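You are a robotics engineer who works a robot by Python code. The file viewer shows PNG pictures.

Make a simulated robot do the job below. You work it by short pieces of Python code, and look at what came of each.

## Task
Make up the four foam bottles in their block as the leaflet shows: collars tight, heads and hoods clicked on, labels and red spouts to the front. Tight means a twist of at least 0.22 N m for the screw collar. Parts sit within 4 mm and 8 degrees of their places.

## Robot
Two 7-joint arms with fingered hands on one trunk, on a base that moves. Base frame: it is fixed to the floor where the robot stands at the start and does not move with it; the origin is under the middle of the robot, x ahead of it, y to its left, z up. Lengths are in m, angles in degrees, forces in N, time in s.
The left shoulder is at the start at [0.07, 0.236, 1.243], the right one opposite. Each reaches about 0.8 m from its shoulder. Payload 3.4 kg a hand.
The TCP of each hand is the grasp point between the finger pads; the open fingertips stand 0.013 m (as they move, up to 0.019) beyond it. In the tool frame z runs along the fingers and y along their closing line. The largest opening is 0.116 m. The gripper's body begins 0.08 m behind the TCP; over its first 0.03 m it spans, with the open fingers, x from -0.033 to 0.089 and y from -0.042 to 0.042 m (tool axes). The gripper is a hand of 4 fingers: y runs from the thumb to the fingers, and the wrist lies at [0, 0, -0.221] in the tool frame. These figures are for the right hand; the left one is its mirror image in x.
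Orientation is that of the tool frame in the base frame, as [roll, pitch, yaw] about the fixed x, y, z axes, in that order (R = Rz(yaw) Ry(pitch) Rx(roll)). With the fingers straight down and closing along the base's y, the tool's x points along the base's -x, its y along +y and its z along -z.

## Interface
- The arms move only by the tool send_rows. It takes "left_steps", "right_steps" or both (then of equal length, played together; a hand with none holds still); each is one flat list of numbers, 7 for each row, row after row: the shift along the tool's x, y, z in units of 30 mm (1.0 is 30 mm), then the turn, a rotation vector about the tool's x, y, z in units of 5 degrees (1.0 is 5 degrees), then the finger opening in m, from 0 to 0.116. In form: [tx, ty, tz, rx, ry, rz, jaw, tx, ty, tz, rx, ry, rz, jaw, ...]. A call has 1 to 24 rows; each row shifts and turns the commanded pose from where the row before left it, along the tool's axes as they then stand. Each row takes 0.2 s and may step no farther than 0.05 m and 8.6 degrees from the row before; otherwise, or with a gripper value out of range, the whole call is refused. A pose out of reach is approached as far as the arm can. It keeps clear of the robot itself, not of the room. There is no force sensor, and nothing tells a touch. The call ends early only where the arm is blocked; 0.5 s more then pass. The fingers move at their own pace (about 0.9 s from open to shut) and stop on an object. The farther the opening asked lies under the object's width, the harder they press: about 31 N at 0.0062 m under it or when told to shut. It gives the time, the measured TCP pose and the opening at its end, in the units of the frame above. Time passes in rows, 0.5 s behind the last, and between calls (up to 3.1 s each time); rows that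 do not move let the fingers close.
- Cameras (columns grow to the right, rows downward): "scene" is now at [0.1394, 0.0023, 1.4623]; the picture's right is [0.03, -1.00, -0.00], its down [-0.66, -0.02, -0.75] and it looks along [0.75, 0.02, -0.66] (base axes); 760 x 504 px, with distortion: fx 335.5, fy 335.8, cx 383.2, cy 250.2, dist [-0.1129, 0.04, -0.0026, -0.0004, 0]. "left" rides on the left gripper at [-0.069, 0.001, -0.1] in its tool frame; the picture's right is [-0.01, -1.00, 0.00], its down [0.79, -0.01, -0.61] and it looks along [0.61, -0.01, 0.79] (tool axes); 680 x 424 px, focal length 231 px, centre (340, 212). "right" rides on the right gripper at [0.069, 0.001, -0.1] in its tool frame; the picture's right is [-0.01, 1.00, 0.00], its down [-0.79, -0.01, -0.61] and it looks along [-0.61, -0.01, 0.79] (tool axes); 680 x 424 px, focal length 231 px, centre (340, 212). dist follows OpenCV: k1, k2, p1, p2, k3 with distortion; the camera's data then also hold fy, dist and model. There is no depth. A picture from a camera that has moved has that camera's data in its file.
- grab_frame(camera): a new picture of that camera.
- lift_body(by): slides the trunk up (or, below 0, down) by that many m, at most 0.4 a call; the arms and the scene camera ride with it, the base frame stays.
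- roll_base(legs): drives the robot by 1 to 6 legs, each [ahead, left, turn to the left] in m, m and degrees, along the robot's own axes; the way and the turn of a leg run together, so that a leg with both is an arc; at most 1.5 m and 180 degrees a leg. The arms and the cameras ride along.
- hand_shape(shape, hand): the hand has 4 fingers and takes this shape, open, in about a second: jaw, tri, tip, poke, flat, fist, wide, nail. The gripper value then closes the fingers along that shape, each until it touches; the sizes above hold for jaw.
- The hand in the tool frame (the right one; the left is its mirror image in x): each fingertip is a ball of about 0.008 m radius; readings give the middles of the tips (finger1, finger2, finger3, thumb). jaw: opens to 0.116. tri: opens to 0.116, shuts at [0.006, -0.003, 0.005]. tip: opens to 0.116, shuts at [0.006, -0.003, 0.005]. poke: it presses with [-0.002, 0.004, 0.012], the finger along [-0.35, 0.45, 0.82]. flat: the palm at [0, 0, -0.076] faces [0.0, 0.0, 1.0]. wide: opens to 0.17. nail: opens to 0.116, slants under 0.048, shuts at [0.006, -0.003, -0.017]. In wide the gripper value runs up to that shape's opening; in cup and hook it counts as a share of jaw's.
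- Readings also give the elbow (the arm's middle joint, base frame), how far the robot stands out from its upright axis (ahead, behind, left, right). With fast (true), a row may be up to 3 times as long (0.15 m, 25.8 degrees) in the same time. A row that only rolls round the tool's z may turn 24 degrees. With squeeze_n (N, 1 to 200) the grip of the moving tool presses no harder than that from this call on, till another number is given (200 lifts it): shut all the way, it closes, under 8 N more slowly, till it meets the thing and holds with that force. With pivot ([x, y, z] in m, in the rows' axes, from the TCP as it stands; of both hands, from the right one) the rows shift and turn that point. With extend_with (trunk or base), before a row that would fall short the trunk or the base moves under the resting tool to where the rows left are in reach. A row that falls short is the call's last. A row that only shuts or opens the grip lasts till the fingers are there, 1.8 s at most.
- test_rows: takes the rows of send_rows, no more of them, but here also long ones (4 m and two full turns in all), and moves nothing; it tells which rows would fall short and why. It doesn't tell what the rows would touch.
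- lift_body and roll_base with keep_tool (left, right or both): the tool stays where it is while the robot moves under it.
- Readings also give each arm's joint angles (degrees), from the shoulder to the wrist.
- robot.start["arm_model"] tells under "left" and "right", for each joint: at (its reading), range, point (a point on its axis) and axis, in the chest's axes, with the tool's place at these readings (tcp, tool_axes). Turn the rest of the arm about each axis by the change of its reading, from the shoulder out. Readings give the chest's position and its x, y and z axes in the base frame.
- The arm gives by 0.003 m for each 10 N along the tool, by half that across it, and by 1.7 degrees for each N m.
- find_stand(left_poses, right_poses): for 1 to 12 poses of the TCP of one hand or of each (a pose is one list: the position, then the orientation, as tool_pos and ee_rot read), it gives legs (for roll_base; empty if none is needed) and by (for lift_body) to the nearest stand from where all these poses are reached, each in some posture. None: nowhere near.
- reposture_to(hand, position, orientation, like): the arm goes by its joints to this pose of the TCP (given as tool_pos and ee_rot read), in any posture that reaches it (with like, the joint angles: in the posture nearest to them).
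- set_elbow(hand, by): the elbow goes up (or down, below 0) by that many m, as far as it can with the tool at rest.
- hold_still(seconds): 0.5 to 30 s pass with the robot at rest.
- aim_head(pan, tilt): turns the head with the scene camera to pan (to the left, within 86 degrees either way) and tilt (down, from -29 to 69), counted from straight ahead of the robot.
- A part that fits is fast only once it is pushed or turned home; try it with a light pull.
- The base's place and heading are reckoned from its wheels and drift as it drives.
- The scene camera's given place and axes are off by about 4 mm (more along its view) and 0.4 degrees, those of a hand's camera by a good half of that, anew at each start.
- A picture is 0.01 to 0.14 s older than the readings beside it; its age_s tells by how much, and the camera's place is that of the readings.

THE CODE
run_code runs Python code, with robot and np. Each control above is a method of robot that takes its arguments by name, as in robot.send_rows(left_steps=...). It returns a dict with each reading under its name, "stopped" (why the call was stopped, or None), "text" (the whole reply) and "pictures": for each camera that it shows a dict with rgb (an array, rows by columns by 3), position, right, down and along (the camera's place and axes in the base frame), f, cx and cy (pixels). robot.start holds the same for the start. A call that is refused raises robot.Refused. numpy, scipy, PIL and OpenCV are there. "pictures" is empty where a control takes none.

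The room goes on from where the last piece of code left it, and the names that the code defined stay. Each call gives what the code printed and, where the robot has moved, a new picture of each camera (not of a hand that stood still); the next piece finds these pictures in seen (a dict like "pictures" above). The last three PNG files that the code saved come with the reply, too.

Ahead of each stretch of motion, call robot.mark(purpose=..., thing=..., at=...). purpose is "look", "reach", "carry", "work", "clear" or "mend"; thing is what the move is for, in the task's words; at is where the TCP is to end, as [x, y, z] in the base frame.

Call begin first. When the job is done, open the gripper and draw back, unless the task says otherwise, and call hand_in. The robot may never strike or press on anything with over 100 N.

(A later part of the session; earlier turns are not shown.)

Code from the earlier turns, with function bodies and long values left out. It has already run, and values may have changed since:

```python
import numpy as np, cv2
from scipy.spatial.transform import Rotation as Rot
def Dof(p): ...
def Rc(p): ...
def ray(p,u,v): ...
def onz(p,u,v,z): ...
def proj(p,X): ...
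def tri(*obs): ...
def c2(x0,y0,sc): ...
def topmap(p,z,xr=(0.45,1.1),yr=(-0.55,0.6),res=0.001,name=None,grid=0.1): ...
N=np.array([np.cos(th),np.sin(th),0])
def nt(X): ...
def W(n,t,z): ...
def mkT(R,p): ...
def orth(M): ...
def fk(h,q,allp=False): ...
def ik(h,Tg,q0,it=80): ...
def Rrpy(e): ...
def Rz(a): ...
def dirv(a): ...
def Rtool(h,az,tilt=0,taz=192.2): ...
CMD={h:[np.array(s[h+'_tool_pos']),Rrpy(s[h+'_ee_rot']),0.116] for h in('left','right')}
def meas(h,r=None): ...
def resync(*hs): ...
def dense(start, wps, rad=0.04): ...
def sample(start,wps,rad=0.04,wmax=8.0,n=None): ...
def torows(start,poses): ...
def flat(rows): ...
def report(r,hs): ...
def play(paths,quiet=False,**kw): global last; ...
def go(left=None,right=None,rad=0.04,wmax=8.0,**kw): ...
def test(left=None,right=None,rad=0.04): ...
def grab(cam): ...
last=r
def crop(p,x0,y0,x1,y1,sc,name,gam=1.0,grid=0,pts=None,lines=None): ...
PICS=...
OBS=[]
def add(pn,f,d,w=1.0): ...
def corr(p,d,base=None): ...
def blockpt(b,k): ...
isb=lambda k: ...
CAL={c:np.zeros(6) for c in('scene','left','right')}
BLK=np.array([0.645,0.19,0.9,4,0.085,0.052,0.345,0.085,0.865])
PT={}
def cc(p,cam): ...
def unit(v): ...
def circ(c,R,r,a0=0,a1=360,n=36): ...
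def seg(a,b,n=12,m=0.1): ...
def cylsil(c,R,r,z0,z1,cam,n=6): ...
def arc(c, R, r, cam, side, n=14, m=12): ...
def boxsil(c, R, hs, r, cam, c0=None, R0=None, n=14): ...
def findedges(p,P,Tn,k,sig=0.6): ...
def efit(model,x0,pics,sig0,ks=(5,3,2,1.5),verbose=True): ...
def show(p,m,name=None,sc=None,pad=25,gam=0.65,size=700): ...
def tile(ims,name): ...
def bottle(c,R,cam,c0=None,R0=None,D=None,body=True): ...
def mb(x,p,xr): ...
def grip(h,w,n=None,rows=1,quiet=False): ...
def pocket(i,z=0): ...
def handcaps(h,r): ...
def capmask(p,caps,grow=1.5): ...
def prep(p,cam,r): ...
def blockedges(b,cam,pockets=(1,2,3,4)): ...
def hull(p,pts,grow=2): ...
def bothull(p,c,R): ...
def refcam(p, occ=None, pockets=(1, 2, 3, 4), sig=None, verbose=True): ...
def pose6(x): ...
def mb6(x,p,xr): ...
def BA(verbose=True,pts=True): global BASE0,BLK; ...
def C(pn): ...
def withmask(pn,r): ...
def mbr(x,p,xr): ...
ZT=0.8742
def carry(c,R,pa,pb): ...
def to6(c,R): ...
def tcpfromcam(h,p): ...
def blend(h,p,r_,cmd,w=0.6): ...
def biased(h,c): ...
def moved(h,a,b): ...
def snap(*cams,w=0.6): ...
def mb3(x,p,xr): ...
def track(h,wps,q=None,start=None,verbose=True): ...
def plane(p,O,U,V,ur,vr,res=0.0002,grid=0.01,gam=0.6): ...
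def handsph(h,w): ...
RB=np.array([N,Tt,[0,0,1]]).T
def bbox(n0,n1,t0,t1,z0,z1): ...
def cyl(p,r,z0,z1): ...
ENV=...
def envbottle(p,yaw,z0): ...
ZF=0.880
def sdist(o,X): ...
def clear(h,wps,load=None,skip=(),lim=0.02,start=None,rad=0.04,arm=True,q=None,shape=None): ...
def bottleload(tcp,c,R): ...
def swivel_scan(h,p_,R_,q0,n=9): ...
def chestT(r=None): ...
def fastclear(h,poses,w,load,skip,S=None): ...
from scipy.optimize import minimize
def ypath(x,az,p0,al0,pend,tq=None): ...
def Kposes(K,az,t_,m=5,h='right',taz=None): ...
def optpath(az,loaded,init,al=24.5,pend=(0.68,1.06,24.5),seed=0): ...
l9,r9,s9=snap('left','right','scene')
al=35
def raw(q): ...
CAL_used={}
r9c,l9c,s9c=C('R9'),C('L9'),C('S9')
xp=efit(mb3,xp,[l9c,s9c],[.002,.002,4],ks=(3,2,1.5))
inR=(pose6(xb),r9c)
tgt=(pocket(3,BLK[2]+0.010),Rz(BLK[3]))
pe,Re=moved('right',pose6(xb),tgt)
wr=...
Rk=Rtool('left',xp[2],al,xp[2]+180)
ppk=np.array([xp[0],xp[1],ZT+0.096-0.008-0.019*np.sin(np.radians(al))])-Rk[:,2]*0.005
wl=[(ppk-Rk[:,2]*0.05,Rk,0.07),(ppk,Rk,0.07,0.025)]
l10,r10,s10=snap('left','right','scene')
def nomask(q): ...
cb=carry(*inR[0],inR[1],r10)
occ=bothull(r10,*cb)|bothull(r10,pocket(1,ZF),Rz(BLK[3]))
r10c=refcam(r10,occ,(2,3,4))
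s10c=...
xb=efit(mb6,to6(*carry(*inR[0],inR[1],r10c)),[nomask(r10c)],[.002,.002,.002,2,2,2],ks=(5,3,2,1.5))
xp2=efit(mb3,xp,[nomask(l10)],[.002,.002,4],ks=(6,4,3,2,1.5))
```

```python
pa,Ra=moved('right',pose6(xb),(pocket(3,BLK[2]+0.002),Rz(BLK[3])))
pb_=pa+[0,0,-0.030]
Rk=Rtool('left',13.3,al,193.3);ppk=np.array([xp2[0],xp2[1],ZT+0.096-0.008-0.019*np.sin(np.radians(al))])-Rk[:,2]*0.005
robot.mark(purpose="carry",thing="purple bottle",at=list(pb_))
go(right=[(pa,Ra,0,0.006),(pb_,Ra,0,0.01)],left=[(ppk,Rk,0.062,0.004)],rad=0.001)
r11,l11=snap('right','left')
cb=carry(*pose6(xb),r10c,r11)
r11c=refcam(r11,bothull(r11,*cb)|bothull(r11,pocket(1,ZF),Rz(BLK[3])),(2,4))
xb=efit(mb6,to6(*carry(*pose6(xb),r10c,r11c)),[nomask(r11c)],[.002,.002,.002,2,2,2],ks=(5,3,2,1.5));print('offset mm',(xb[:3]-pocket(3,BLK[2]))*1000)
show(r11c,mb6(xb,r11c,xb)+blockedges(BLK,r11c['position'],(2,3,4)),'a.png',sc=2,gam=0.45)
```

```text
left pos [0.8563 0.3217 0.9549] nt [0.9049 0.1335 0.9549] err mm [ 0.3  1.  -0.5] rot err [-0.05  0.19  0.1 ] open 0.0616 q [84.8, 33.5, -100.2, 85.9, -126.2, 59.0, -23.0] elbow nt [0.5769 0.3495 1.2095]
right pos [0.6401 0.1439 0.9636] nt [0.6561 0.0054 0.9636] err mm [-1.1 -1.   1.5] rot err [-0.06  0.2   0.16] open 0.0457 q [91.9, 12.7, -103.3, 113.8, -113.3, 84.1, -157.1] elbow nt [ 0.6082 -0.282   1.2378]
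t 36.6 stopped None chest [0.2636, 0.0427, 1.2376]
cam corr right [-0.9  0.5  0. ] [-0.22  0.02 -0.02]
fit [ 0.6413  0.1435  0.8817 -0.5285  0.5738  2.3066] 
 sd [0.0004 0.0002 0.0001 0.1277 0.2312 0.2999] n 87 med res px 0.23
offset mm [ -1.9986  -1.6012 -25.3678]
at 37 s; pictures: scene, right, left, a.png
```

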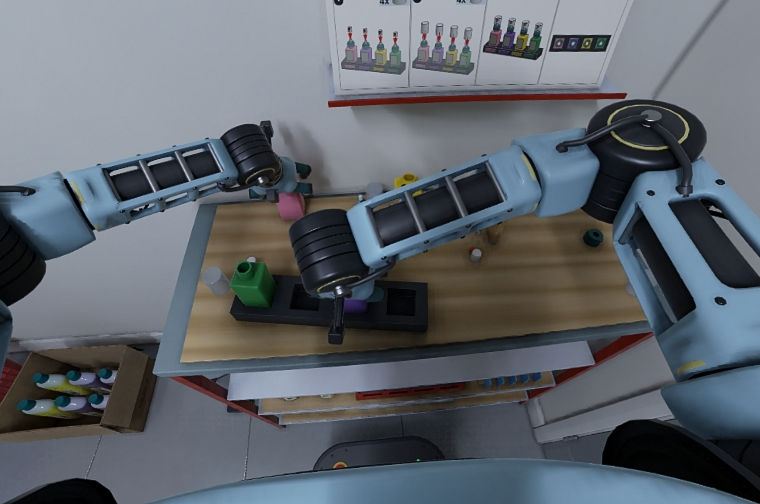

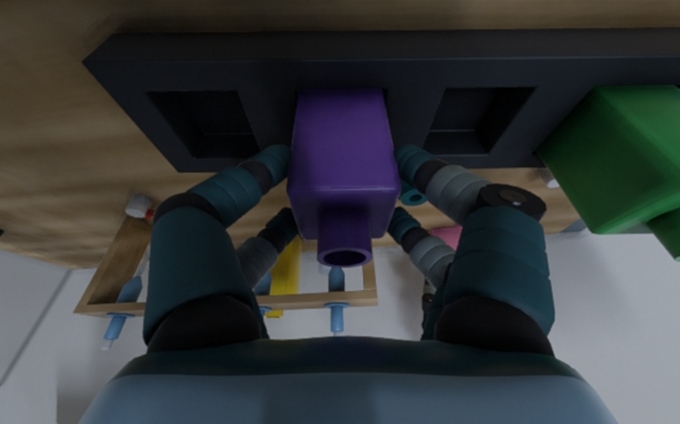

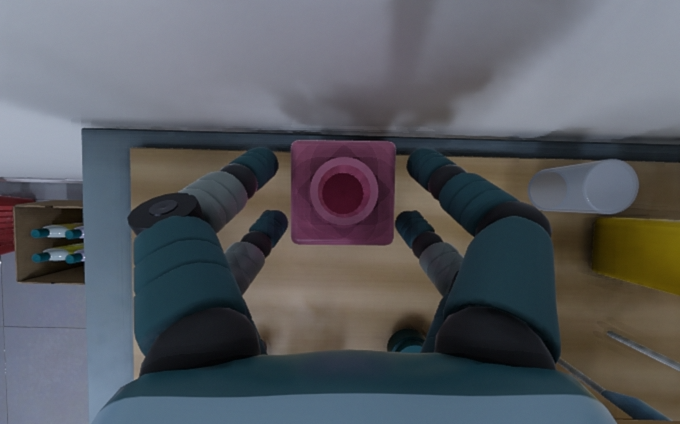

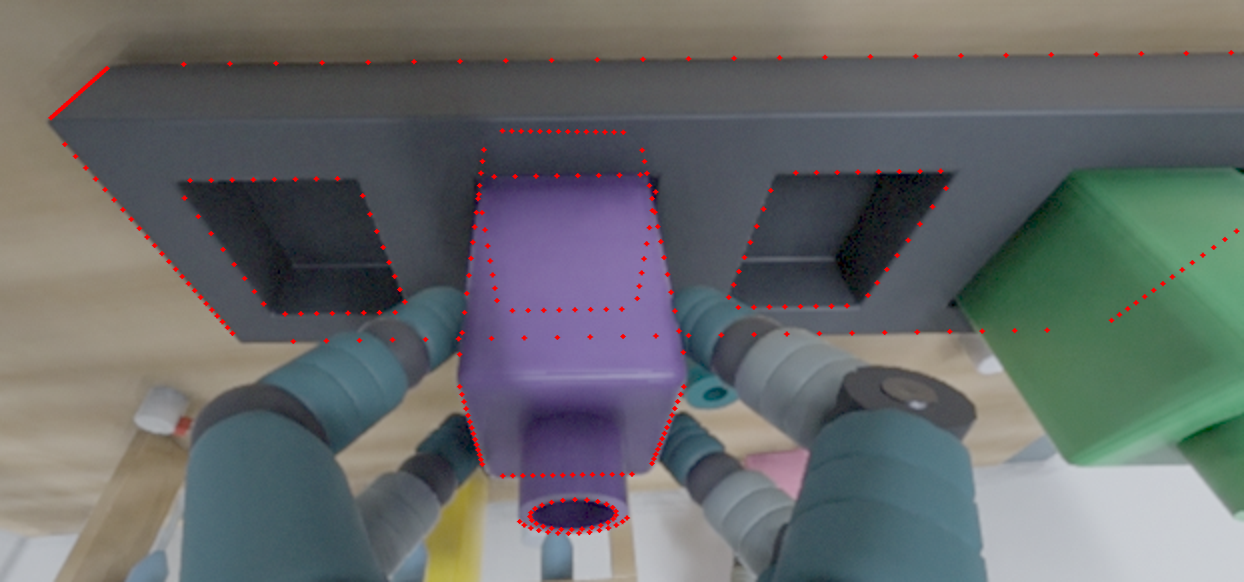

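```python
ENV['purple']=envbottle(pocket(3),BLK[3],ZF)
yc=np.array([0.877,0.0707,ZT]);yaw_y=11.5;ENV['yellow']=envbottle(yc,yaw_y,ZT)
for i,t_ in enumerate((-0.0203,-0.1002,-0.180,-0.2597)):
    p_=W(0.7965,t_,0);ENV['pump%d'%(i+1)]=[cyl(p_,0.013,0.992,0.995),cyl(p_,0.0065,0.96,1.015),cyl(p_,0.004,0.883,1.024)]
ENV['hoodB']=[cyl(PT['hoodB'],0.017,ZT,0.918)]
skip=[k for k in ENV if k not in('wall','ledge','rack','pump2','pump3')]
def optpath(az,loaded,init,al=24.5,pend=(0.68,1.06,24.5),it=60):
    R=Rtool('right',az,al,yaw_y+180);p_=np.array([yc[0],yc[1],ZT+0.096-0.007-0.019*np.sin(np.radians(al))])-R[:,2]*0.005
    ld=bottleload([p_,R],yc,Rz(yaw_y))[0] if loaded else None;w=0.045 if loaded else 0.065;p0=nt(p_)
    if loaded: ld=ld[np.abs(ld[:,1]-0.012)<0.004] if (np.abs(ld[:,1]-0.012)<0.004).sum()>10 else ld
    sk=[k for k in skip if loaded or k!='yellow']
    def cost(x):
        K=ypath(x,az,p0,al,pend);d=fastclear('right',Kposes(K,az,p0[1],4),w,ld,sk)[2:]
        dK=np.diff(K*[1,1,0.002],axis=0)
        return 1000*(np.log(np.exp(-np.minimum(d,0.025)/0.003).sum())*0.003+0.02*np.sqrt((dK**2).sum(1)).sum()+0.3*(np.diff(dK,axis=0)**2).sum())
    x=(np.array(init)/[0.01,0.01,3]).ravel()
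    o=minimize(cost,x,method='BFGS',options=dict(maxiter=it,eps=2e-2));K=ypath(o.x,az,p0,al,pend)
    d=fastclear('right',Kposes(K,az,p0[1]),w,ld,sk);print('az',az,'loaded',loaded,'\n',K,'\n',np.round(d*1000));return K
Kout=optpath(yaw_y,True,[[0.874,0.985,35],[0.865,1.015,50],[0.845,1.045,62],[0.815,1.08,62],[0.77,1.115,55],[0.72,1.11,40]],it=30)
Kin=optpath(yaw_y,False,[[0.865,0.985,32],[0.85,1.01,42],[0.82,1.04,48],[0.77,1.07,40]],pend=(0.70,1.07,25),it=30)
```

```text
az 11.5 loaded True 
 [[ 0.8701  0.9599 24.5   ]
 [ 0.8825  0.9877 33.1627]
 [ 0.8693  1.0117 54.0087]
 [ 0.8441  1.0555 64.1688]
 [ 0.8114  1.0863 62.028 ]
 [ 0.7705  1.1015 53.9102]
 [ 0.7259  1.0906 40.6066]
 [ 0.68    1.06   24.5   ]] 
 [ 5.  8. 11. 14. 18. 20. 18. 16. 13. 11. 11. 11. 11. 13. 18. 24. 28. 30. 31. 33. 34. 27. 21. 19. 22. 22. 21. 20. 23. 24. 24. 22. 30. 43. 57. 71.]
az 11.5 loaded False 
 [[ 0.8701  0.9599 24.5   ]
 [ 0.8732  0.99   37.4133]
 [ 0.8581  1.0133 48.8969]
 [ 0.8116  1.059  49.1297]
 [ 0.7574  1.0697 39.4745]
 [ 0.7     1.07   25.    ]] 
 [ 5.  6.  8.  8.  8.  9. 10. 13. 11.  7.  6.  5.  7. 11. 14. 19. 20. 25. 33. 42. 52. 56. 61. 67. 75. 83.]
at 37 s; pictures: none, as the robot has not moved
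```

```python
c1=CMD['right'];ty=nt(yc)[1]
wr=[(c1[0]+W(-0.012,0,0.065),Rtool('right',178,20,184),0.068,0.035),(W(0.68,-0.07,1.075),Rtool('right',95,22,188),0.068),(W(0.745,ty,1.075),Rtool('right',yaw_y+8,37,yaw_y+180),0.066),(W(0.805,ty,1.06),Rtool('right',yaw_y,49,yaw_y+180),0.066,0.03)]
clear('right',wr,start=[c1[0],c1[1],0.066],rad=0.025);test(right=wr,rad=0.025)
```

```text
right clear: purple/tip 8@0, purple/finger 11@0, pump3/tip 18@39, pump2/tip 20@39
   ik err 0.0002 q end [  80.   41.  -86.  121. -146.   84.   -8.] q4 min 114 q6 max 95 |q7| max 157
right every row is in reach
right fingertips at the last pose, as now bent (base frame): [[0.832, 0.031, 1.071], [0.808, 0.026, 1.042], [0.796, 0.084, 1.042], [0.82, 0.09, 1.071]]
at 37 s; pictures: scene
```

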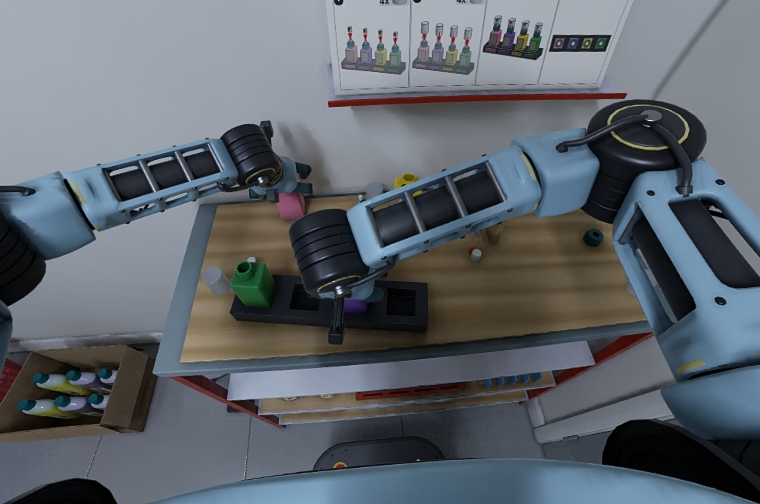

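```python
robot.mark(purpose="clear",thing="purple bottle (right hand); left hand grips the pink bottle",at=list(c1[0]))
r_=play({'right':[[c1[0],c1[1],0.066]],'left':[[CMD['left'][0],CMD['left'][1],0.0]]},quiet=True,squeeze_n=15)
print(r_['left_opening'],r_['right_opening'])
robot.mark(purpose="reach",thing="yellow bottle",at=list(wr[-1][0]))
go(right=wr,rad=0.025,wmax=8.4)
l12,r12,s12=snap('left','right','scene')
```

```text
0.0445 0.066
right pos [0.8109 0.0563 1.0587] nt [ 0.8045 -0.1163  1.0587] err mm [-0.5 -0.2 -1.3] rot err [-0.06 -0.01  0.22] open 0.0661 q [79.5, 41.1, -85.6, 122.0, -146.7, 84.8, -7.5] elbow nt [ 0.5566 -0.4093  1.1963]
t 44.2 stopped None chest [0.2643, 0.043, 1.2376]
at 44 s; pictures: scene, right, left
```

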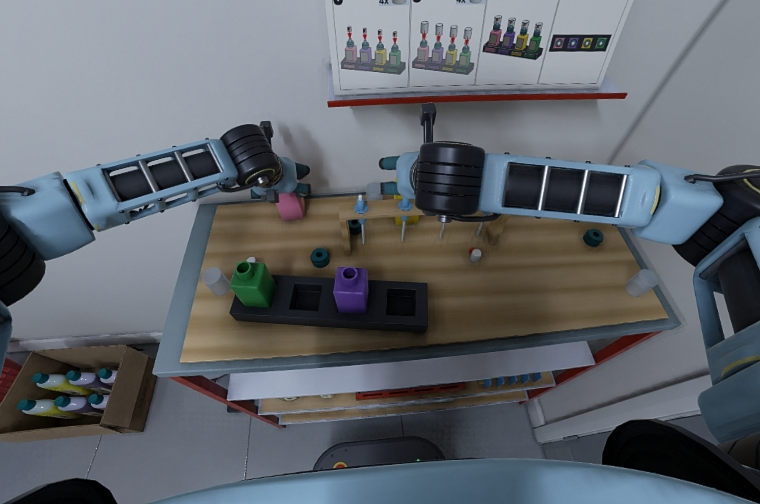

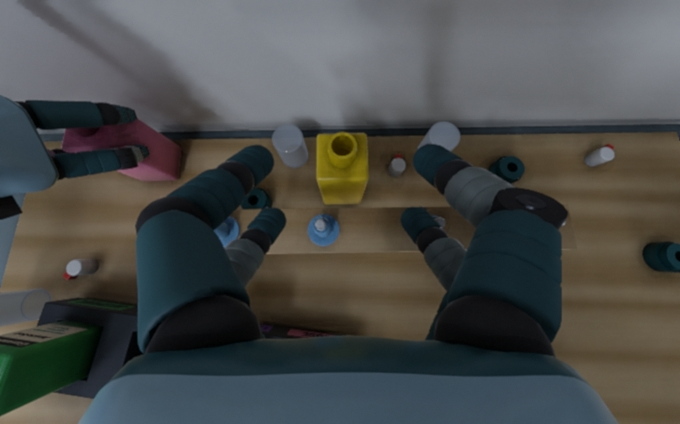

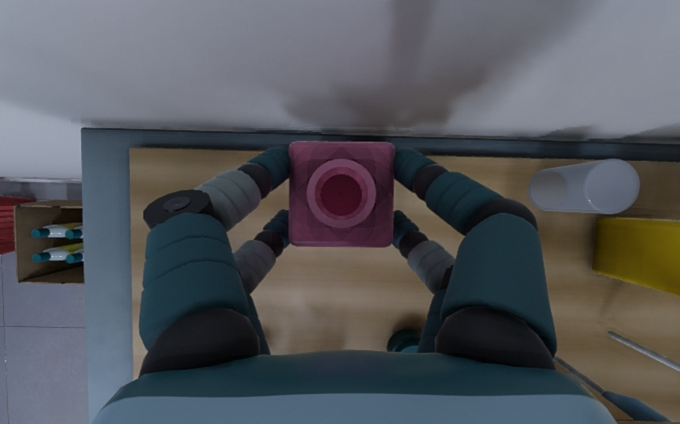

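```python
crop(r12,230,110,470,260,6,'a.png',0.55)
tile([crop(r12,480,125,680,285,5,None,0.55),crop(r12,40,240,120,300,6,None,0.55)],'b.png')
crop(s12,220,240,440,340,6,'c.png',0.55)
```

```text
at 44 s; pictures: a.png, b.png, c.png
```

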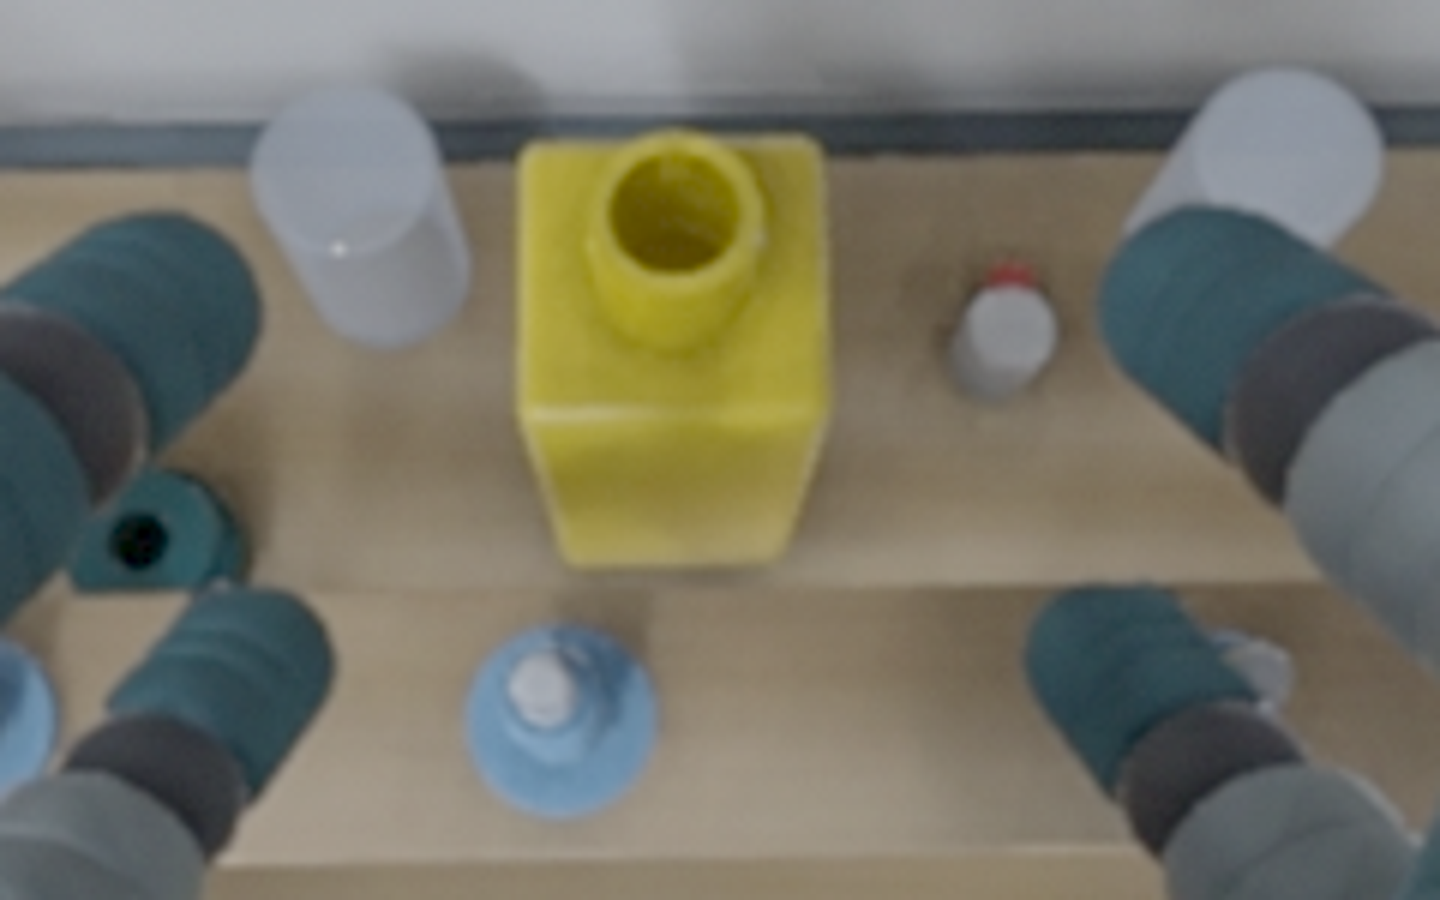

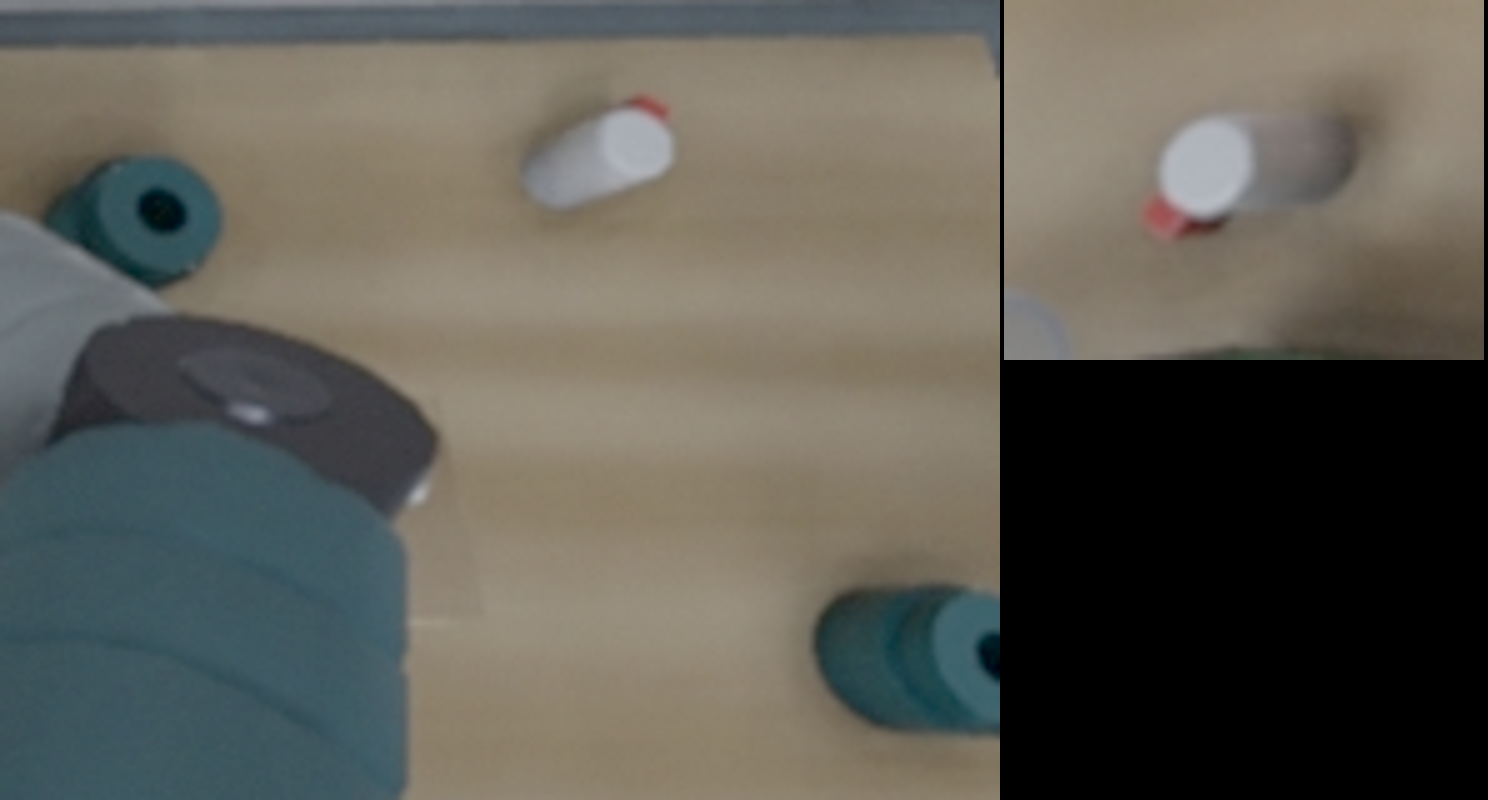

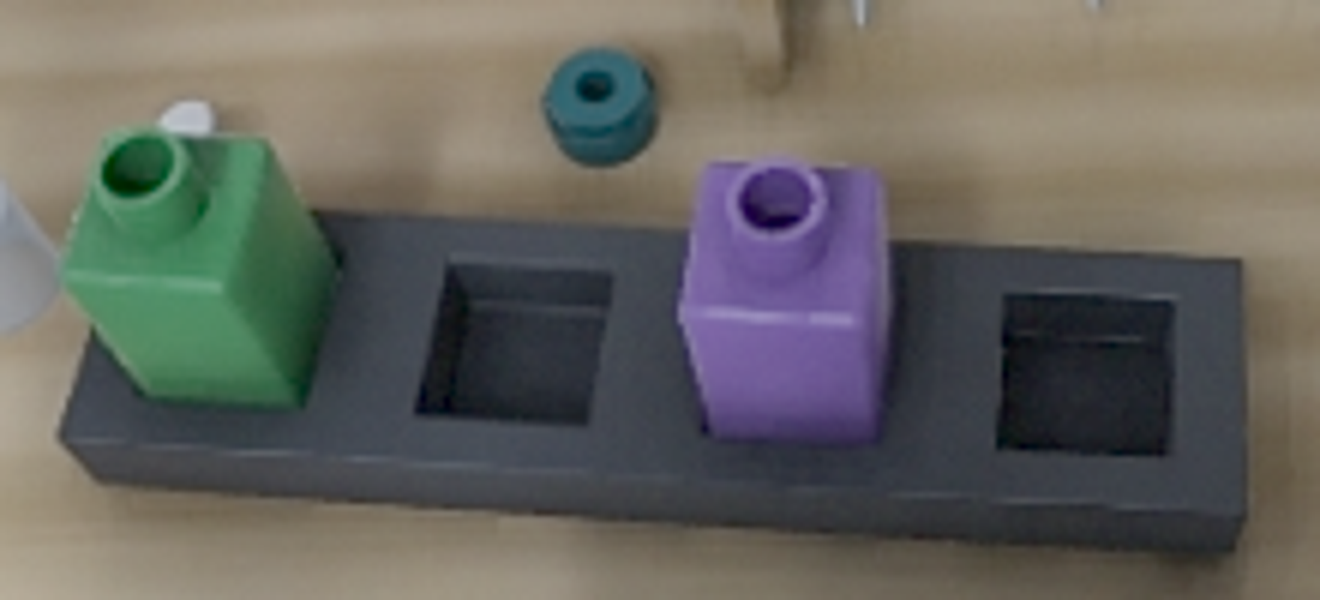

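```python
for nm,q in(('R12',r12),('S12',s12),('R10',r10)): PICS[nm]=(raw(q),q['cam'],0)
add('R12',c2(230,110,6),{'yellow':(673,208),'pump2':(541,689),'headC':(1012,327),'colB':(139,543),'hoodB':(343,170),'hoodC':(1289,158)})
add('R12',c2(480,125,5),{'colC':(162,210),'headD':(637,145)})
add('R12',c2(40,240,6),{'headA':(1206-1004,168)})
add('S12',c2(220,240,6),{'greenP':(138,165),'purpleP':(777,198),'colA':(594,87),'Bbr':(1242,260),'Bfl':(57,437),'Bfr':(1245,516),'2bl':(448,262),'2br':(614,270),'2fr':(589,425),'2fl':(414,414),'4bl':(1003,292),'4br':(1175,298),'4fr':(1172,455),'4fl':(996,449)})
add('L9',c2(110,0,4),{'greenP':(760,1222)})
PT['headD']=onz(r12,*c2(480,125,5)(637,145),0.892);PT['purpleP']=onz(s12,*c2(220,240,6)(777,198),0.996)
BA()
ZT=BLK[8]*0.5+0.8742*0.5
r12c=nomask(C('R12'))
xy_=efit(mb3,[PT['yellow'][0],PT['yellow'][1],12],[r12c,nomask(C('L9')),C('S9')],[.002,.002,4],ks=(4,3,2,1.5))
xy2=efit(mb3,xy_,[r12c],[.002,.002,4],ks=(4,3,2,1.5))
show(r12c,mb3(xy2,r12c,xy2),'a.png')
fa=c2(230,110,6)
print('rack back',nt(onz(r12c,*fa(700,587),0.991)),'front',nt(onz(r12c,*fa(700,857),0.991)),'wall',nt(onz(r12c,*fa(950,112),ZT-0.003)))
```

```text
scene [ 3.2 -0.9 -6.6] [0.12 0.14 0.17] sd [1.4 1.4 1.2] [0.12 0.11 0.09]
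left [-0.9  0.4  1.8] [-0.13  0.09  0.07] sd [0.6 0.9 1. ] [0.09 0.11 0.1 ]
right [-1.3  1.9  1.5] [-0.25 -0.02 -0.05] sd [0.6 0.8 1. ] [0.11 0.07 0.09]
base [-0.0039  0.0004  0.0003] block [0.6403 0.1871 0.9067 3.7901 0.0849 0.0513 0.3474 0.0819 0.8738] sd [0.0004 0.0005 0.0012 0.0842 0.0002 0.0001 0.0006 0.0003 0.0014]
rms 0.3136095187212246 [('P1', 'pump2', array([ 0.16, -0.92])), ('P1', 'hoodD', array([0.1 , 1.35])), ('R2', '3bl', array([-0.93,  0.23])), ('R2', '2bl', array([-0.97,  0.22])), ('R2', 'Bfr0', array([ 0.39, -0.99])), ('L3', 'Bfr', array([-0.91,  0.08])), ('L4', '3fl', array([0.92, 0.  ])), ('S12', 'Bfr', array([ 0.07, -0.94]))]
S0 [-0.   0.  -0.1] [-0.03 -0.01  0.02]
P1 [ 0.   0.  -0.1] [-0.05  0.01  0.02]
R0 [ 0.   0.2 -0.1] [-0.09  0.02  0.01]
S2 [-0. -0. -0.] [ 0.02 -0.    0.03]
R2 [ 0.6 -0.2  0. ] [ 0.11 -0.04  0.06]
L2 [-0.1  0.  -0.3] [ 0.05 -0.08  0.23]
L3 [ 0.3  0.  -1.4] [-0.04  0.08  0.01]
R3 [ 0.  -0.1  0. ] [ 0.    0.01 -0.13]
L4 [-0.3  0.7  0.6] [ 0.01  0.02 -0.02]
R4 [-0.5 -0.1  0. ] [ 0.01 -0.02  0.  ]
L6 [ 0.1 -1.2  0.9] [ 0.02 -0.01  0.03]
L9 [-0.   0.1  0. ] [-0.1   0.02 -0.16]
R9 [-0.   0.8 -0.4] [-0.1   0.04 -0.06]
S9 [ 0.   0.1 -0. ] [ 0.04 -0.01 -0.03]
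R12 [-0.2 -0.2  0.6] [ 0.   -0.03  0.04]
S12 [ 0.1 -0.1  0.2] [ 0.03  0.02 -0.02]
R10 [0. 0. 0.] [-0.  0.  0.]
colA [0.7396 0.2318 0.8922] [0.7719 0.0703 0.8922]
colB [0.8301 0.1755 0.8915] [ 0.8484 -0.0039  0.8915]
colC [ 0.9384 -0.1432  0.891 ] [ 0.887  -0.3382  0.891 ]
colD [ 0.8613 -0.3447  0.8932] [ 0.769  -0.5189  0.8932]
green [0.767  0.4133 0.9893] [0.837  0.2419 0.9893]
greenP [0.6324 0.3149 0.9962] [0.6846 0.1741 0.9962]
headA [0.7076 0.3647 0.8915] [0.7687 0.2069 0.8915]
headB [ 0.7836 -0.0815  0.8892] [ 0.7487 -0.2453  0.8892]
headC [0.9137 0.0019 0.8914] [ 0.8935 -0.1912  0.8914]
headD [ 0.9806 -0.2636  0.8912] [ 0.9027 -0.4649  0.8912]
hoodA [0.6519 0.415  0.9158] [0.7248 0.2678 0.9158]
hoodB [0.9091 0.1441 0.9169] [ 0.919  -0.0512  0.9169]
hoodC [ 0.9482 -0.0429  0.917 ] [ 0.9177 -0.2424  0.917 ]
hoodD [ 0.7456 -0.4084  0.9171] [ 0.6424 -0.5567  0.9171]
pink [0.8594 0.3224 0.989 ] [0.9082 0.1335 0.989 ]
pump1 [0.7826 0.1478 1.0223] [ 0.7962 -0.021   1.0223]
pump2 [0.7996 0.0697 1.0225] [ 0.7963 -0.1008  1.0225]
pump3 [ 0.8182 -0.0084  1.0203] [ 0.798  -0.1811  1.0203]
pump4 [ 0.8324 -0.0861  1.023 ] [ 0.7954 -0.26    1.023 ]
purple [ 0.9126 -0.2565  0.9881] [ 0.8378 -0.4435  0.9881]
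purpleH [ 0.7306 -0.1648  1.0678] [ 0.6792 -0.3154  1.0678]
purpleP [0.6443 0.1439 0.996 ] [0.6602 0.0045 0.996 ]
rackbr [ 0.8569 -0.1231  0.9921] [ 0.8116 -0.3014  0.9921]
rackfr [ 0.8244 -0.1276  0.9893] [ 0.7788 -0.299   0.9893]
yellow [0.8755 0.0696 0.9908] [ 0.8705 -0.1169  0.9908]
fit [ 0.8752  0.0697 11.3199] 
 sd [0.0001 0.0001 0.3325] n 276 med res px 0.48
fit [ 0.8752  0.0694 11.0261] 
 sd [0.0001 0.0001 0.5728] n 122 med res px 0.54
rack back [ 0.8145 -0.1196  0.991 ] front [ 0.7784 -0.1188  0.991 ] wall [ 0.9573 -0.1854  0.871 ]
at 44 s; pictures: a.png
```

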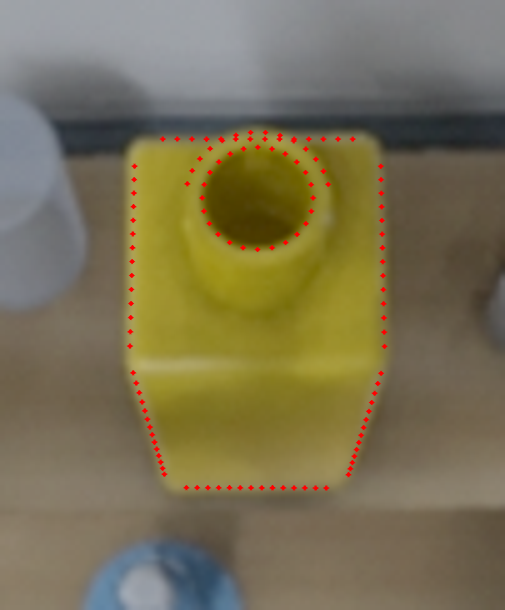

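```python
s2,s0,r2=C('S2'),C('S0'),C('R2')
def lineX(obs):
    # a line along the bench: solve n,z
    A=[];b=[]
    for p,u,v in obs:
        o,d=ray(p,u,v);o=nt(o);d=nt(d);k=unit(np.array([d[2],-d[0]]));A.append(k);b.append(k@o[[0,2]])
    x=np.linalg.lstsq(np.array(A),np.array(b),rcond=None)[0];return x,(np.array(A)@x-b)*1000
print('top',lineX([(s2,327.3,105),(s0,300.7,140.2),(r2,600,341.3),(s2,600,96.3),(s0,502.3,126)]))
print('bottom',lineX([(s2,327.8,111),(s0,301,143.8),(r2,600,332),(s2,600,101.7),(s0,502,129.5)]))
yc=np.array([0.8752,0.0696,ZT]);yaw_y=11.4;ENV['yellow']=envbottle(yc,yaw_y,ZT)
ENV['rack'][0]=bbox(0.778,0.8145,-0.300,0.02,0.983,0.991)
ENV['wall']=[bbox(0.956,1.2,-1,1.5,0,2.5)]
ENV['headD']=[cyl(PT['headD'],0.012,ZT,0.894)]
```

```text
top (array([0.8408, 1.1766]), array([ 0.1389,  0.0911,  0.126 , -0.1495, -0.2066]))
bottom (array([0.8351, 1.1705]), array([ 0.0019,  0.424 , -0.1103,  0.0249, -0.3402]))
at 44 s; pictures: none, as the robot has not moved
```

```python
r3c=C('R3')
col=r3c['rgb'][335:424,650].astype(int);print([(335+i,tuple(c)) for i,c in enumerate(col)][::4])
for v in(351,411):
    o,d=ray(r3c,650,v);o=nt(o);d=nt(d);print(v,[np.round(o+d*(n_-o[0])/d[0],4) for n_ in(0.957,0.841,0.835)])
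ENV['ledge']=[bbox(0.835,0.96,-0.452,0.02,1.166,1.177),bbox(0.865,0.96,-0.44,0.01,1.177,1.5)]
skip=[k for k in ENV if k not in('wall','ledge','rack','pump2','pump3')]
for al in(21,22,23,24,25):
    o=[]
    for dn in(0,0.002,0.004):
        R=Rtool('right',yaw_y,al,yaw_y+180);p_=np.array([yc[0],yc[1],ZT+0.096-0.007-0.019*np.sin(np.radians(al))])-R[:,2]*0.005+N*dn
        o.append([fastclear('right',[(p_,R)],0.062,None,[k for k in ENV if k!=kk])[0]*1000 for kk in('ledge','rack','pump2')])
    print(al,np.round(o,1).tolist())
```

```text
[(335, (np.int64(68), np.int64(68), np.int64(69))), (339, (np.int64(66), np.int64(67), np.int64(68))), (343, (np.int64(65), np.int64(65), np.int64(66))), (347, (np.int64(56), np.int64(57), np.int64(58))), (351, (np.int64(51), np.int64(52), np.int64(55))), (355, (np.int64(62), np.int64(65), np.int64(75))), (359, (np.int64(59), np.int64(61), np.int64(71))), (363, (np.int64(57), np.int64(61), np.int64(70))), (367, (np.int64(56), np.int64(59), np.int64(68))), (371, (np.int64(56), np.int64(58), np.int64(67))), (375, (np.int64(55), np.int64(58), np.int64(66))), (379, (np.int64(53), np.int64(55), np.int64(64))), (383, (np.int64(52), np.int64(55), np.int64(64))), (387, (np.int64(53), np.int64(56), np.int64(64))), (391, (np.int64(50), np.int64(52), np.int64(60))), (395, (np.int64(50), np.int64(52), np.int64(61))), (399, (np.int64(47), np.int64(50), np.int64(58))), (403, (np.int64(43), np.int64(46), np.int64(53))), (407, (np.int64(33), np.int64(36), np.int64(42))), (411, (np.int64(31), np.int64(33), np.int64(40))), (415, (np.int64(57), np.int64(59), np.int64(68))), (419, (np.int64(66), np.int64(67), np.int64(78))), (423, (np.int64(67), np.int64(67), np.int64(77)))]
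351 [array([ 0.957 , -0.1359,  1.1215]), array([ 0.841 , -0.2805,  1.1242]), array([ 0.835 , -0.288 ,  1.1244])]
411 [array([ 0.957 , -0.1695,  1.1662]), array([ 0.841 , -0.2986,  1.1483]), array([ 0.835 , -0.3053,  1.1474])]
21 [[-2.2, 10.9, 10.6], [-4.2, 12.9, 12.1], [-6.2, 14.9, 13.6]]
22 [[1.5, 10.2, 8.7], [-0.5, 12.2, 10.2], [-2.5, 13.8, 11.7]]
23 [[5.2, 9.4, 6.9], [3.2, 10.9, 8.3], [1.2, 12.5, 9.8]]
24 [[8.9, 8.1, 5.0], [6.9, 9.6, 6.4], [4.9, 11.2, 7.9]]
25 [[12.7, 6.7, 3.2], [10.7, 8.3, 4.6], [8.7, 10.0, 6.1]]
at 44 s; pictures: none, as the robot has not moved
```

```python
ENV['ledge'].append(bbox(0.945,0.96,-0.452,0.02,1.12,1.17))
def ygrasp(al=24):
    R=Rtool('right',yaw_y,al,yaw_y+180);return np.array([yc[0],yc[1],ZT+0.096-0.007-0.019*np.sin(np.radians(al))])-R[:,2]*0.005+N*0.002,R
def optpath(loaded,init,pend,it=30,al=24):
    p_,R=ygrasp(al);az=yaw_y
    ld=bottleload([p_,R],yc,Rz(yaw_y))[0] if loaded else None;w=0.045 if loaded else 0.063;p0=nt(p_)
    if loaded: ld=ld[np.abs(ld[:,1]+0.012)<0.004]
    def cost(x):
        K=ypath(x,az,p0,al,pend);d=fastclear('right',Kposes(K,az,p0[1],4),w,ld,skip)[1:]
        dK=np.diff(K*[1,1,0.002],axis=0)
        return 1000*(np.log(np.exp(-np.minimum(d,0.025)/0.003).sum())*0.003+0.02*np.sqrt((dK**2).sum(1)).sum()+0.3*(np.diff(dK,axis=0)**2).sum())
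    x=(np.array(init)/[0.01,0.01,3]).ravel()
    o=minimize(cost,x,method='BFGS',options=dict(maxiter=it,eps=2e-2));K=ypath(o.x,az,p0,al,pend)
    d=fastclear('right',Kposes(K,az,p0[1]),w,ld,skip);print(K,'\n',np.round(d*1000));return K
cn=nt(CMD['right'][0])
Kin=optpath(False,[[0.873,0.99,34],[0.858,1.02,44]],(cn[0],cn[2],49))
Kout=optpath(True,Kout[1:-1],(0.68,1.06,24))
ty=nt(ygrasp()[0])[1]
def Kw(K,jaw,v): return[(W(a,ty,b),Rtool('right',yaw_y,c,yaw_y+180),jaw,v) for a,b,c in K]
win=Kw(Kin[-2::-1],0.063,0.022);wout=Kw(Kout[1:],0,0.03)
ENVy=ENV.pop('yellow');ldy=bottleload(ygrasp(),yc,Rz(yaw_y))
q_=clear('right',win,rad=0.008);clear('right',wout,ldy,start=[*ygrasp(),0],q=q_,rad=0.008);test(right=win+wout,rad=0.008)
```

```text
[[ 0.8701  0.9598 24.    ]
 [ 0.882   0.9884 32.8767]
 [ 0.8605  1.0124 47.8218]
 [ 0.805   1.06   49.    ]] 
 [ 6.  9. 12. 15. 19. 20. 20. 18. 14. 11.  8.  5.  8. 11. 14. 18.]
[[ 0.8701  0.9598 24.    ]
 [ 0.8859  0.9892 33.7307]
 [ 0.8705  1.014  54.6313]
 [ 0.8434  1.0626 66.3873]
 [ 0.8107  1.1058 65.0532]
 [ 0.7719  1.1293 56.4393]
 [ 0.726   1.1104 41.6718]
 [ 0.68    1.06   24.    ]] 
 [ 6.  9. 13. 16. 19. 19. 20. 18. 15. 12. 12. 12. 13. 16. 22. 28. 35. 36. 37. 38. 37. 33. 28. 22. 18. 20. 18. 20. 21. 19. 22. 30. 36. 45. 59. 74.]
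right clear: pump3/finger 5@16, ledge/camera 5@17, pump2/palm 6@39, ledge/wrist 7@39, rack/finger 10@39, pump3/tip 15@3, pump2/finger 16@21, pump2/tip 17@3, rack/tip 19@13, ledge/neck 19@35
   ik err 0.0002 q end [  76.   27.  -85.   83. -122.   75.  -31.] q4 min 83 q6 max 84 |q7| max 31
right clear: table/load 4@0, pump2/palm 9@0, ledge/wrist 10@0, ledge/camera 11@11, pump3/finger 13@13, rack/finger 13@0, pump2/finger 13@10, pump2/load 17@27, ledge/neck 18@1
   ik err 0.0001 q end [ 104.   43.  -98.  132. -105.   84.    0.] q4 min 84 q6 max 85 |q7| max 30
right every row is in reach
right fingertips at the last pose, as now bent (base frame): [[0.716, -0.006, 1.064], [0.682, -0.013, 1.047], [0.666, 0.067, 1.048], [0.7, 0.075, 1.063]]
at 44 s; pictures: scene
```

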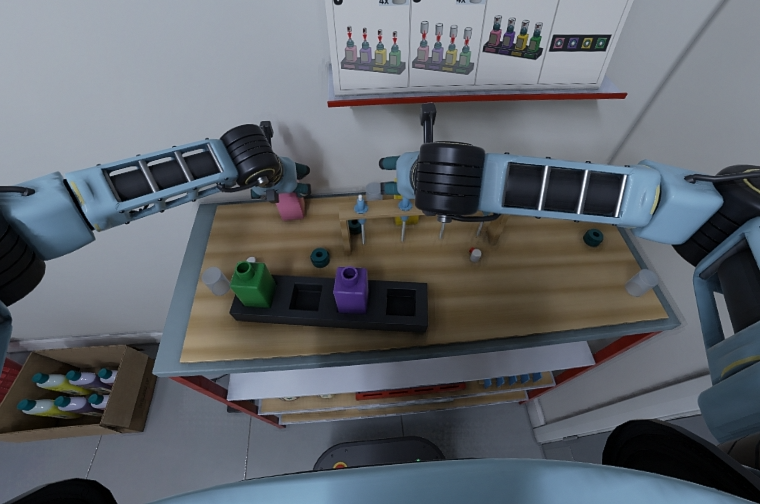

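```python
_hs=handsph
def handsph(h,w):
    S=_hs(h,w);sg=1 if h=='right' else -1
    return np.vstack([S,[[sg*0.086,0,-0.112,0.006,5],[sg*0.078,0,-0.124,0.006,5],[sg*0.05,0,-0.124,0.004,5]]])
Kin=optpath(False,[[0.883,0.989,34],[0.872,1.008,54],[0.845,1.03,62]],(cn[0],cn[2],49),it=25)
win=Kw(Kin[-2::-1],0.061,0.02)
q_=clear('right',win,rad=0.008);clear('right',wout,ldy,start=[*ygrasp(),0],q=q_,rad=0.008);test(right=win,rad=0.008)
```

```text
[[ 0.8701  0.9598 24.    ]
 [ 0.8843  0.9919 34.1222]
 [ 0.874   1.0106 54.2838]
 [ 0.8518  1.0436 60.3399]
 [ 0.805   1.06   49.    ]] 
 [ 6. 10. 13. 17. 20. 20. 19. 16. 15. 14. 12. 11. 11. 11. 13. 16. 17. 17. 17. 18. 18.]
right clear: pump2/palm 6@39, ledge/wrist 7@39, rack/finger 10@39, ledge/camera 11@17, pump3/finger 11@15, pump2/finger 13@19, pump3/tip 18@1, ledge/neck 19@36, pump2/tip 19@1
   ik err 0.0001 q end [  78.   27.  -86.   83. -121.   74.  -30.] q4 min 83 q6 max 84 |q7| max 30
right clear: table/load 4@0, pump2/palm 9@0, ledge/wrist 10@0, ledge/camera 11@11, pump3/finger 13@13, rack/finger 13@0, pump2/finger 13@10, pump2/load 17@27, ledge/neck 18@1
   ik err 0.0001 q end [ 104.   43.  -98.  132. -105.   84.    0.] q4 min 84 q6 max 85 |q7| max 29
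right every row is in reach
right fingertips at the last pose, as now bent (base frame): [[0.901, 0.033, 0.963], [0.868, 0.027, 0.947], [0.851, 0.107, 0.948], [0.885, 0.115, 0.962]]
at 44 s; pictures: scene
```

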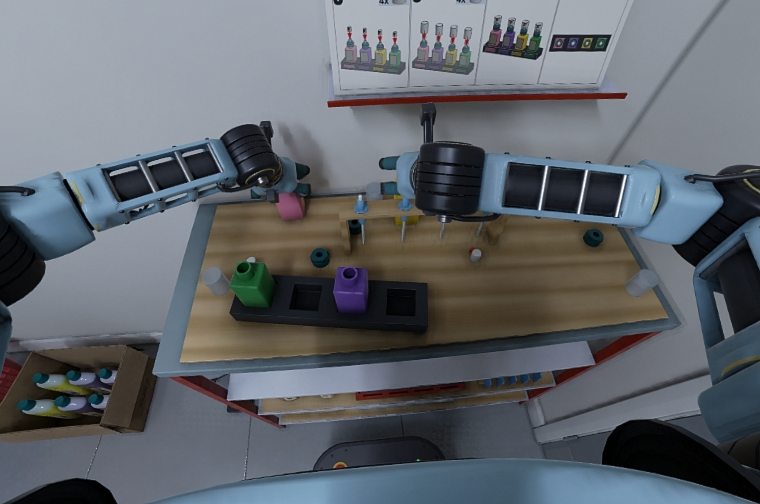

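```python
robot.mark(purpose="reach",thing="yellow bottle",at=list(win[-1][0]))
go(right=win,rad=0.008,wmax=4.5)
r13,s13=snap('right','scene')
xy3=efit(mb3,xy2,[nomask(r13)],[.002,.002,4],ks=(6,4,3,2,1.5))
show(r13,mb3(xy3,r13,xy3),'a.png',pad=60);print('yellow in tool',(np.r_[xy3[:2],ZT+0.08]-CMD['right'][0])@RB*1000)
```

```text
right pos [0.874  0.0692 0.9596] nt [ 0.8689 -0.1171  0.9596] err mm [-1.2 -0.4 -0.2] rot err [0.01 0.41 0.14] open 0.0606 q [76.5, 27.5, -85.2, 83.5, -122.3, 74.3, -30.1] elbow nt [ 0.5831 -0.3489  1.1834]
t 47.1 stopped None chest [0.2644, 0.0435, 1.2432]
fit [ 0.8764  0.0691 12.3073] 
 sd [0.     0.     0.3172] n 89 med res px 0.29
yellow in tool [ 1.1413 -0.7648 -5.8397]
at 47 s; pictures: scene, right, a.png
```

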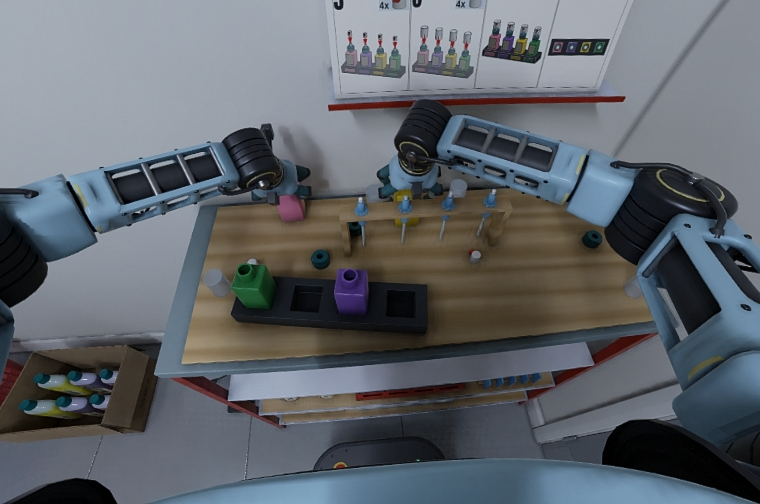

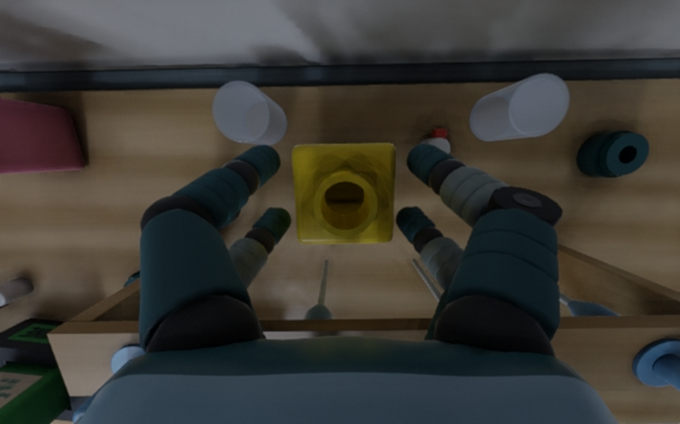

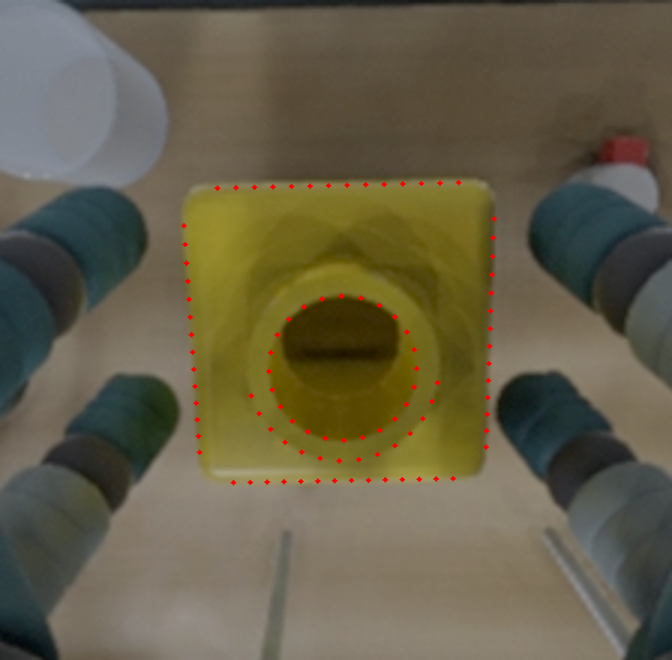

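```python
robot.mark(purpose="reach",thing="yellow bottle",at=list(CMD['right'][0]))
grip('right',0.0,15,quiet=True)
r14,=snap('right')
xb=efit(mb6,np.r_[xy3[:2],ZT,0,0,xy3[2]],[nomask(r14)],[.002,.002,.001,2,2,2],ks=(5,3,2,1.5))
inR=(pose6(xb),r14);ldy=bottleload(CMD['right'],*pose6(xb))
pe,Re=moved('right',pose6(xb),(pocket(2,BLK[2]+0.012),Rz(BLK[3])))
wr=Kw(Kout[1:-2],0,0.025)+[(W(0.715,-0.07,1.125),Rtool('right',10,40,190),0),(pe+[0.003,-0.02,0.115],Rtool('right',5,26,185),0),(pe+[0,0,0.05],Re,0,0.035),(pe,Re,0,0.025)]
clear('right',wr,ldy,rad=0.012);test(right=wr,rad=0.012);print(last['right_opening'])
```

```text
right tips [[0.0197, 0.0309, 0.0039], [-0.0194, 0.0309, 0.0041], [-0.0188, -0.0299, 0.0044], [0.019, -0.0306, 0.0037]]
fit [ 0.8779  0.0705  0.8753  0.8377 -0.6811 11.7574] 
 sd [0.0003 0.0005 0.0002 0.2408 0.1918 0.2639] n 90 med res px 0.21
right clear: table/load 6@0, pump2/palm 10@0, ledge/camera 10@7, ledge/wrist 11@0, block/load 11@39, pump3/finger 13@9, pump2/finger 13@7, rack/finger 14@0, ledge/neck 18@1
   ik err 0.0001 q end [  97.   -6. -101.   94. -106.   86.   21.] q4 min 84 q6 max 94 |q7| max 29
right every row is in reach
right fingertips at the last pose, as now bent (base frame): [[0.657, 0.2, 1.007], [0.622, 0.198, 0.992], [0.618, 0.259, 0.991], [0.653, 0.261, 1.006]]
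0.045
at 49 s; pictures: scene, right
```

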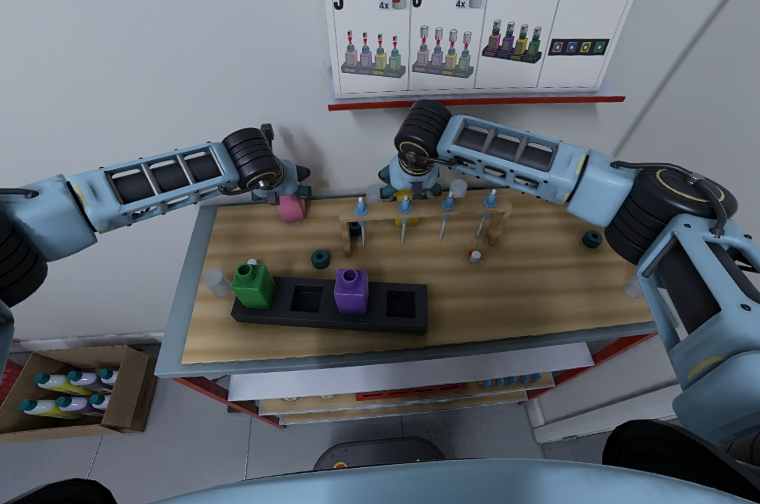

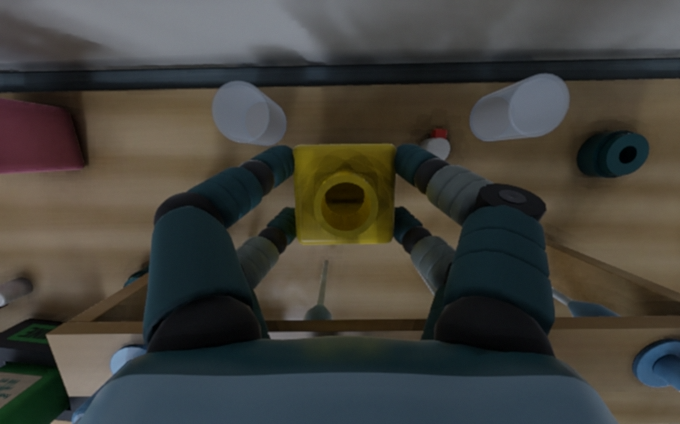

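```python
robot.mark(purpose="carry",thing="yellow bottle",at=list(pe))
go(right=wr,rad=0.012,wmax=5.5)
r15,s15=snap('right','scene')
crop(s15,220,230,440,340,6,'a.png',0.55)
```

```text
right pos [0.636  0.2299 1.0029] nt [0.6702 0.0903 1.0029] err mm [ 0.2 -0.1 -0.4] rot err [-0.05  0.06  0.05] open 0.0446 q [92.1, -5.4, -97.7, 94.5, -110.3, 90.3, 19.7] elbow nt [ 0.606  -0.1979  1.25  ]
t 54.4 stopped None chest [0.2646, 0.0443, 1.2433]
at 54 s; pictures: scene, right, a.png
```

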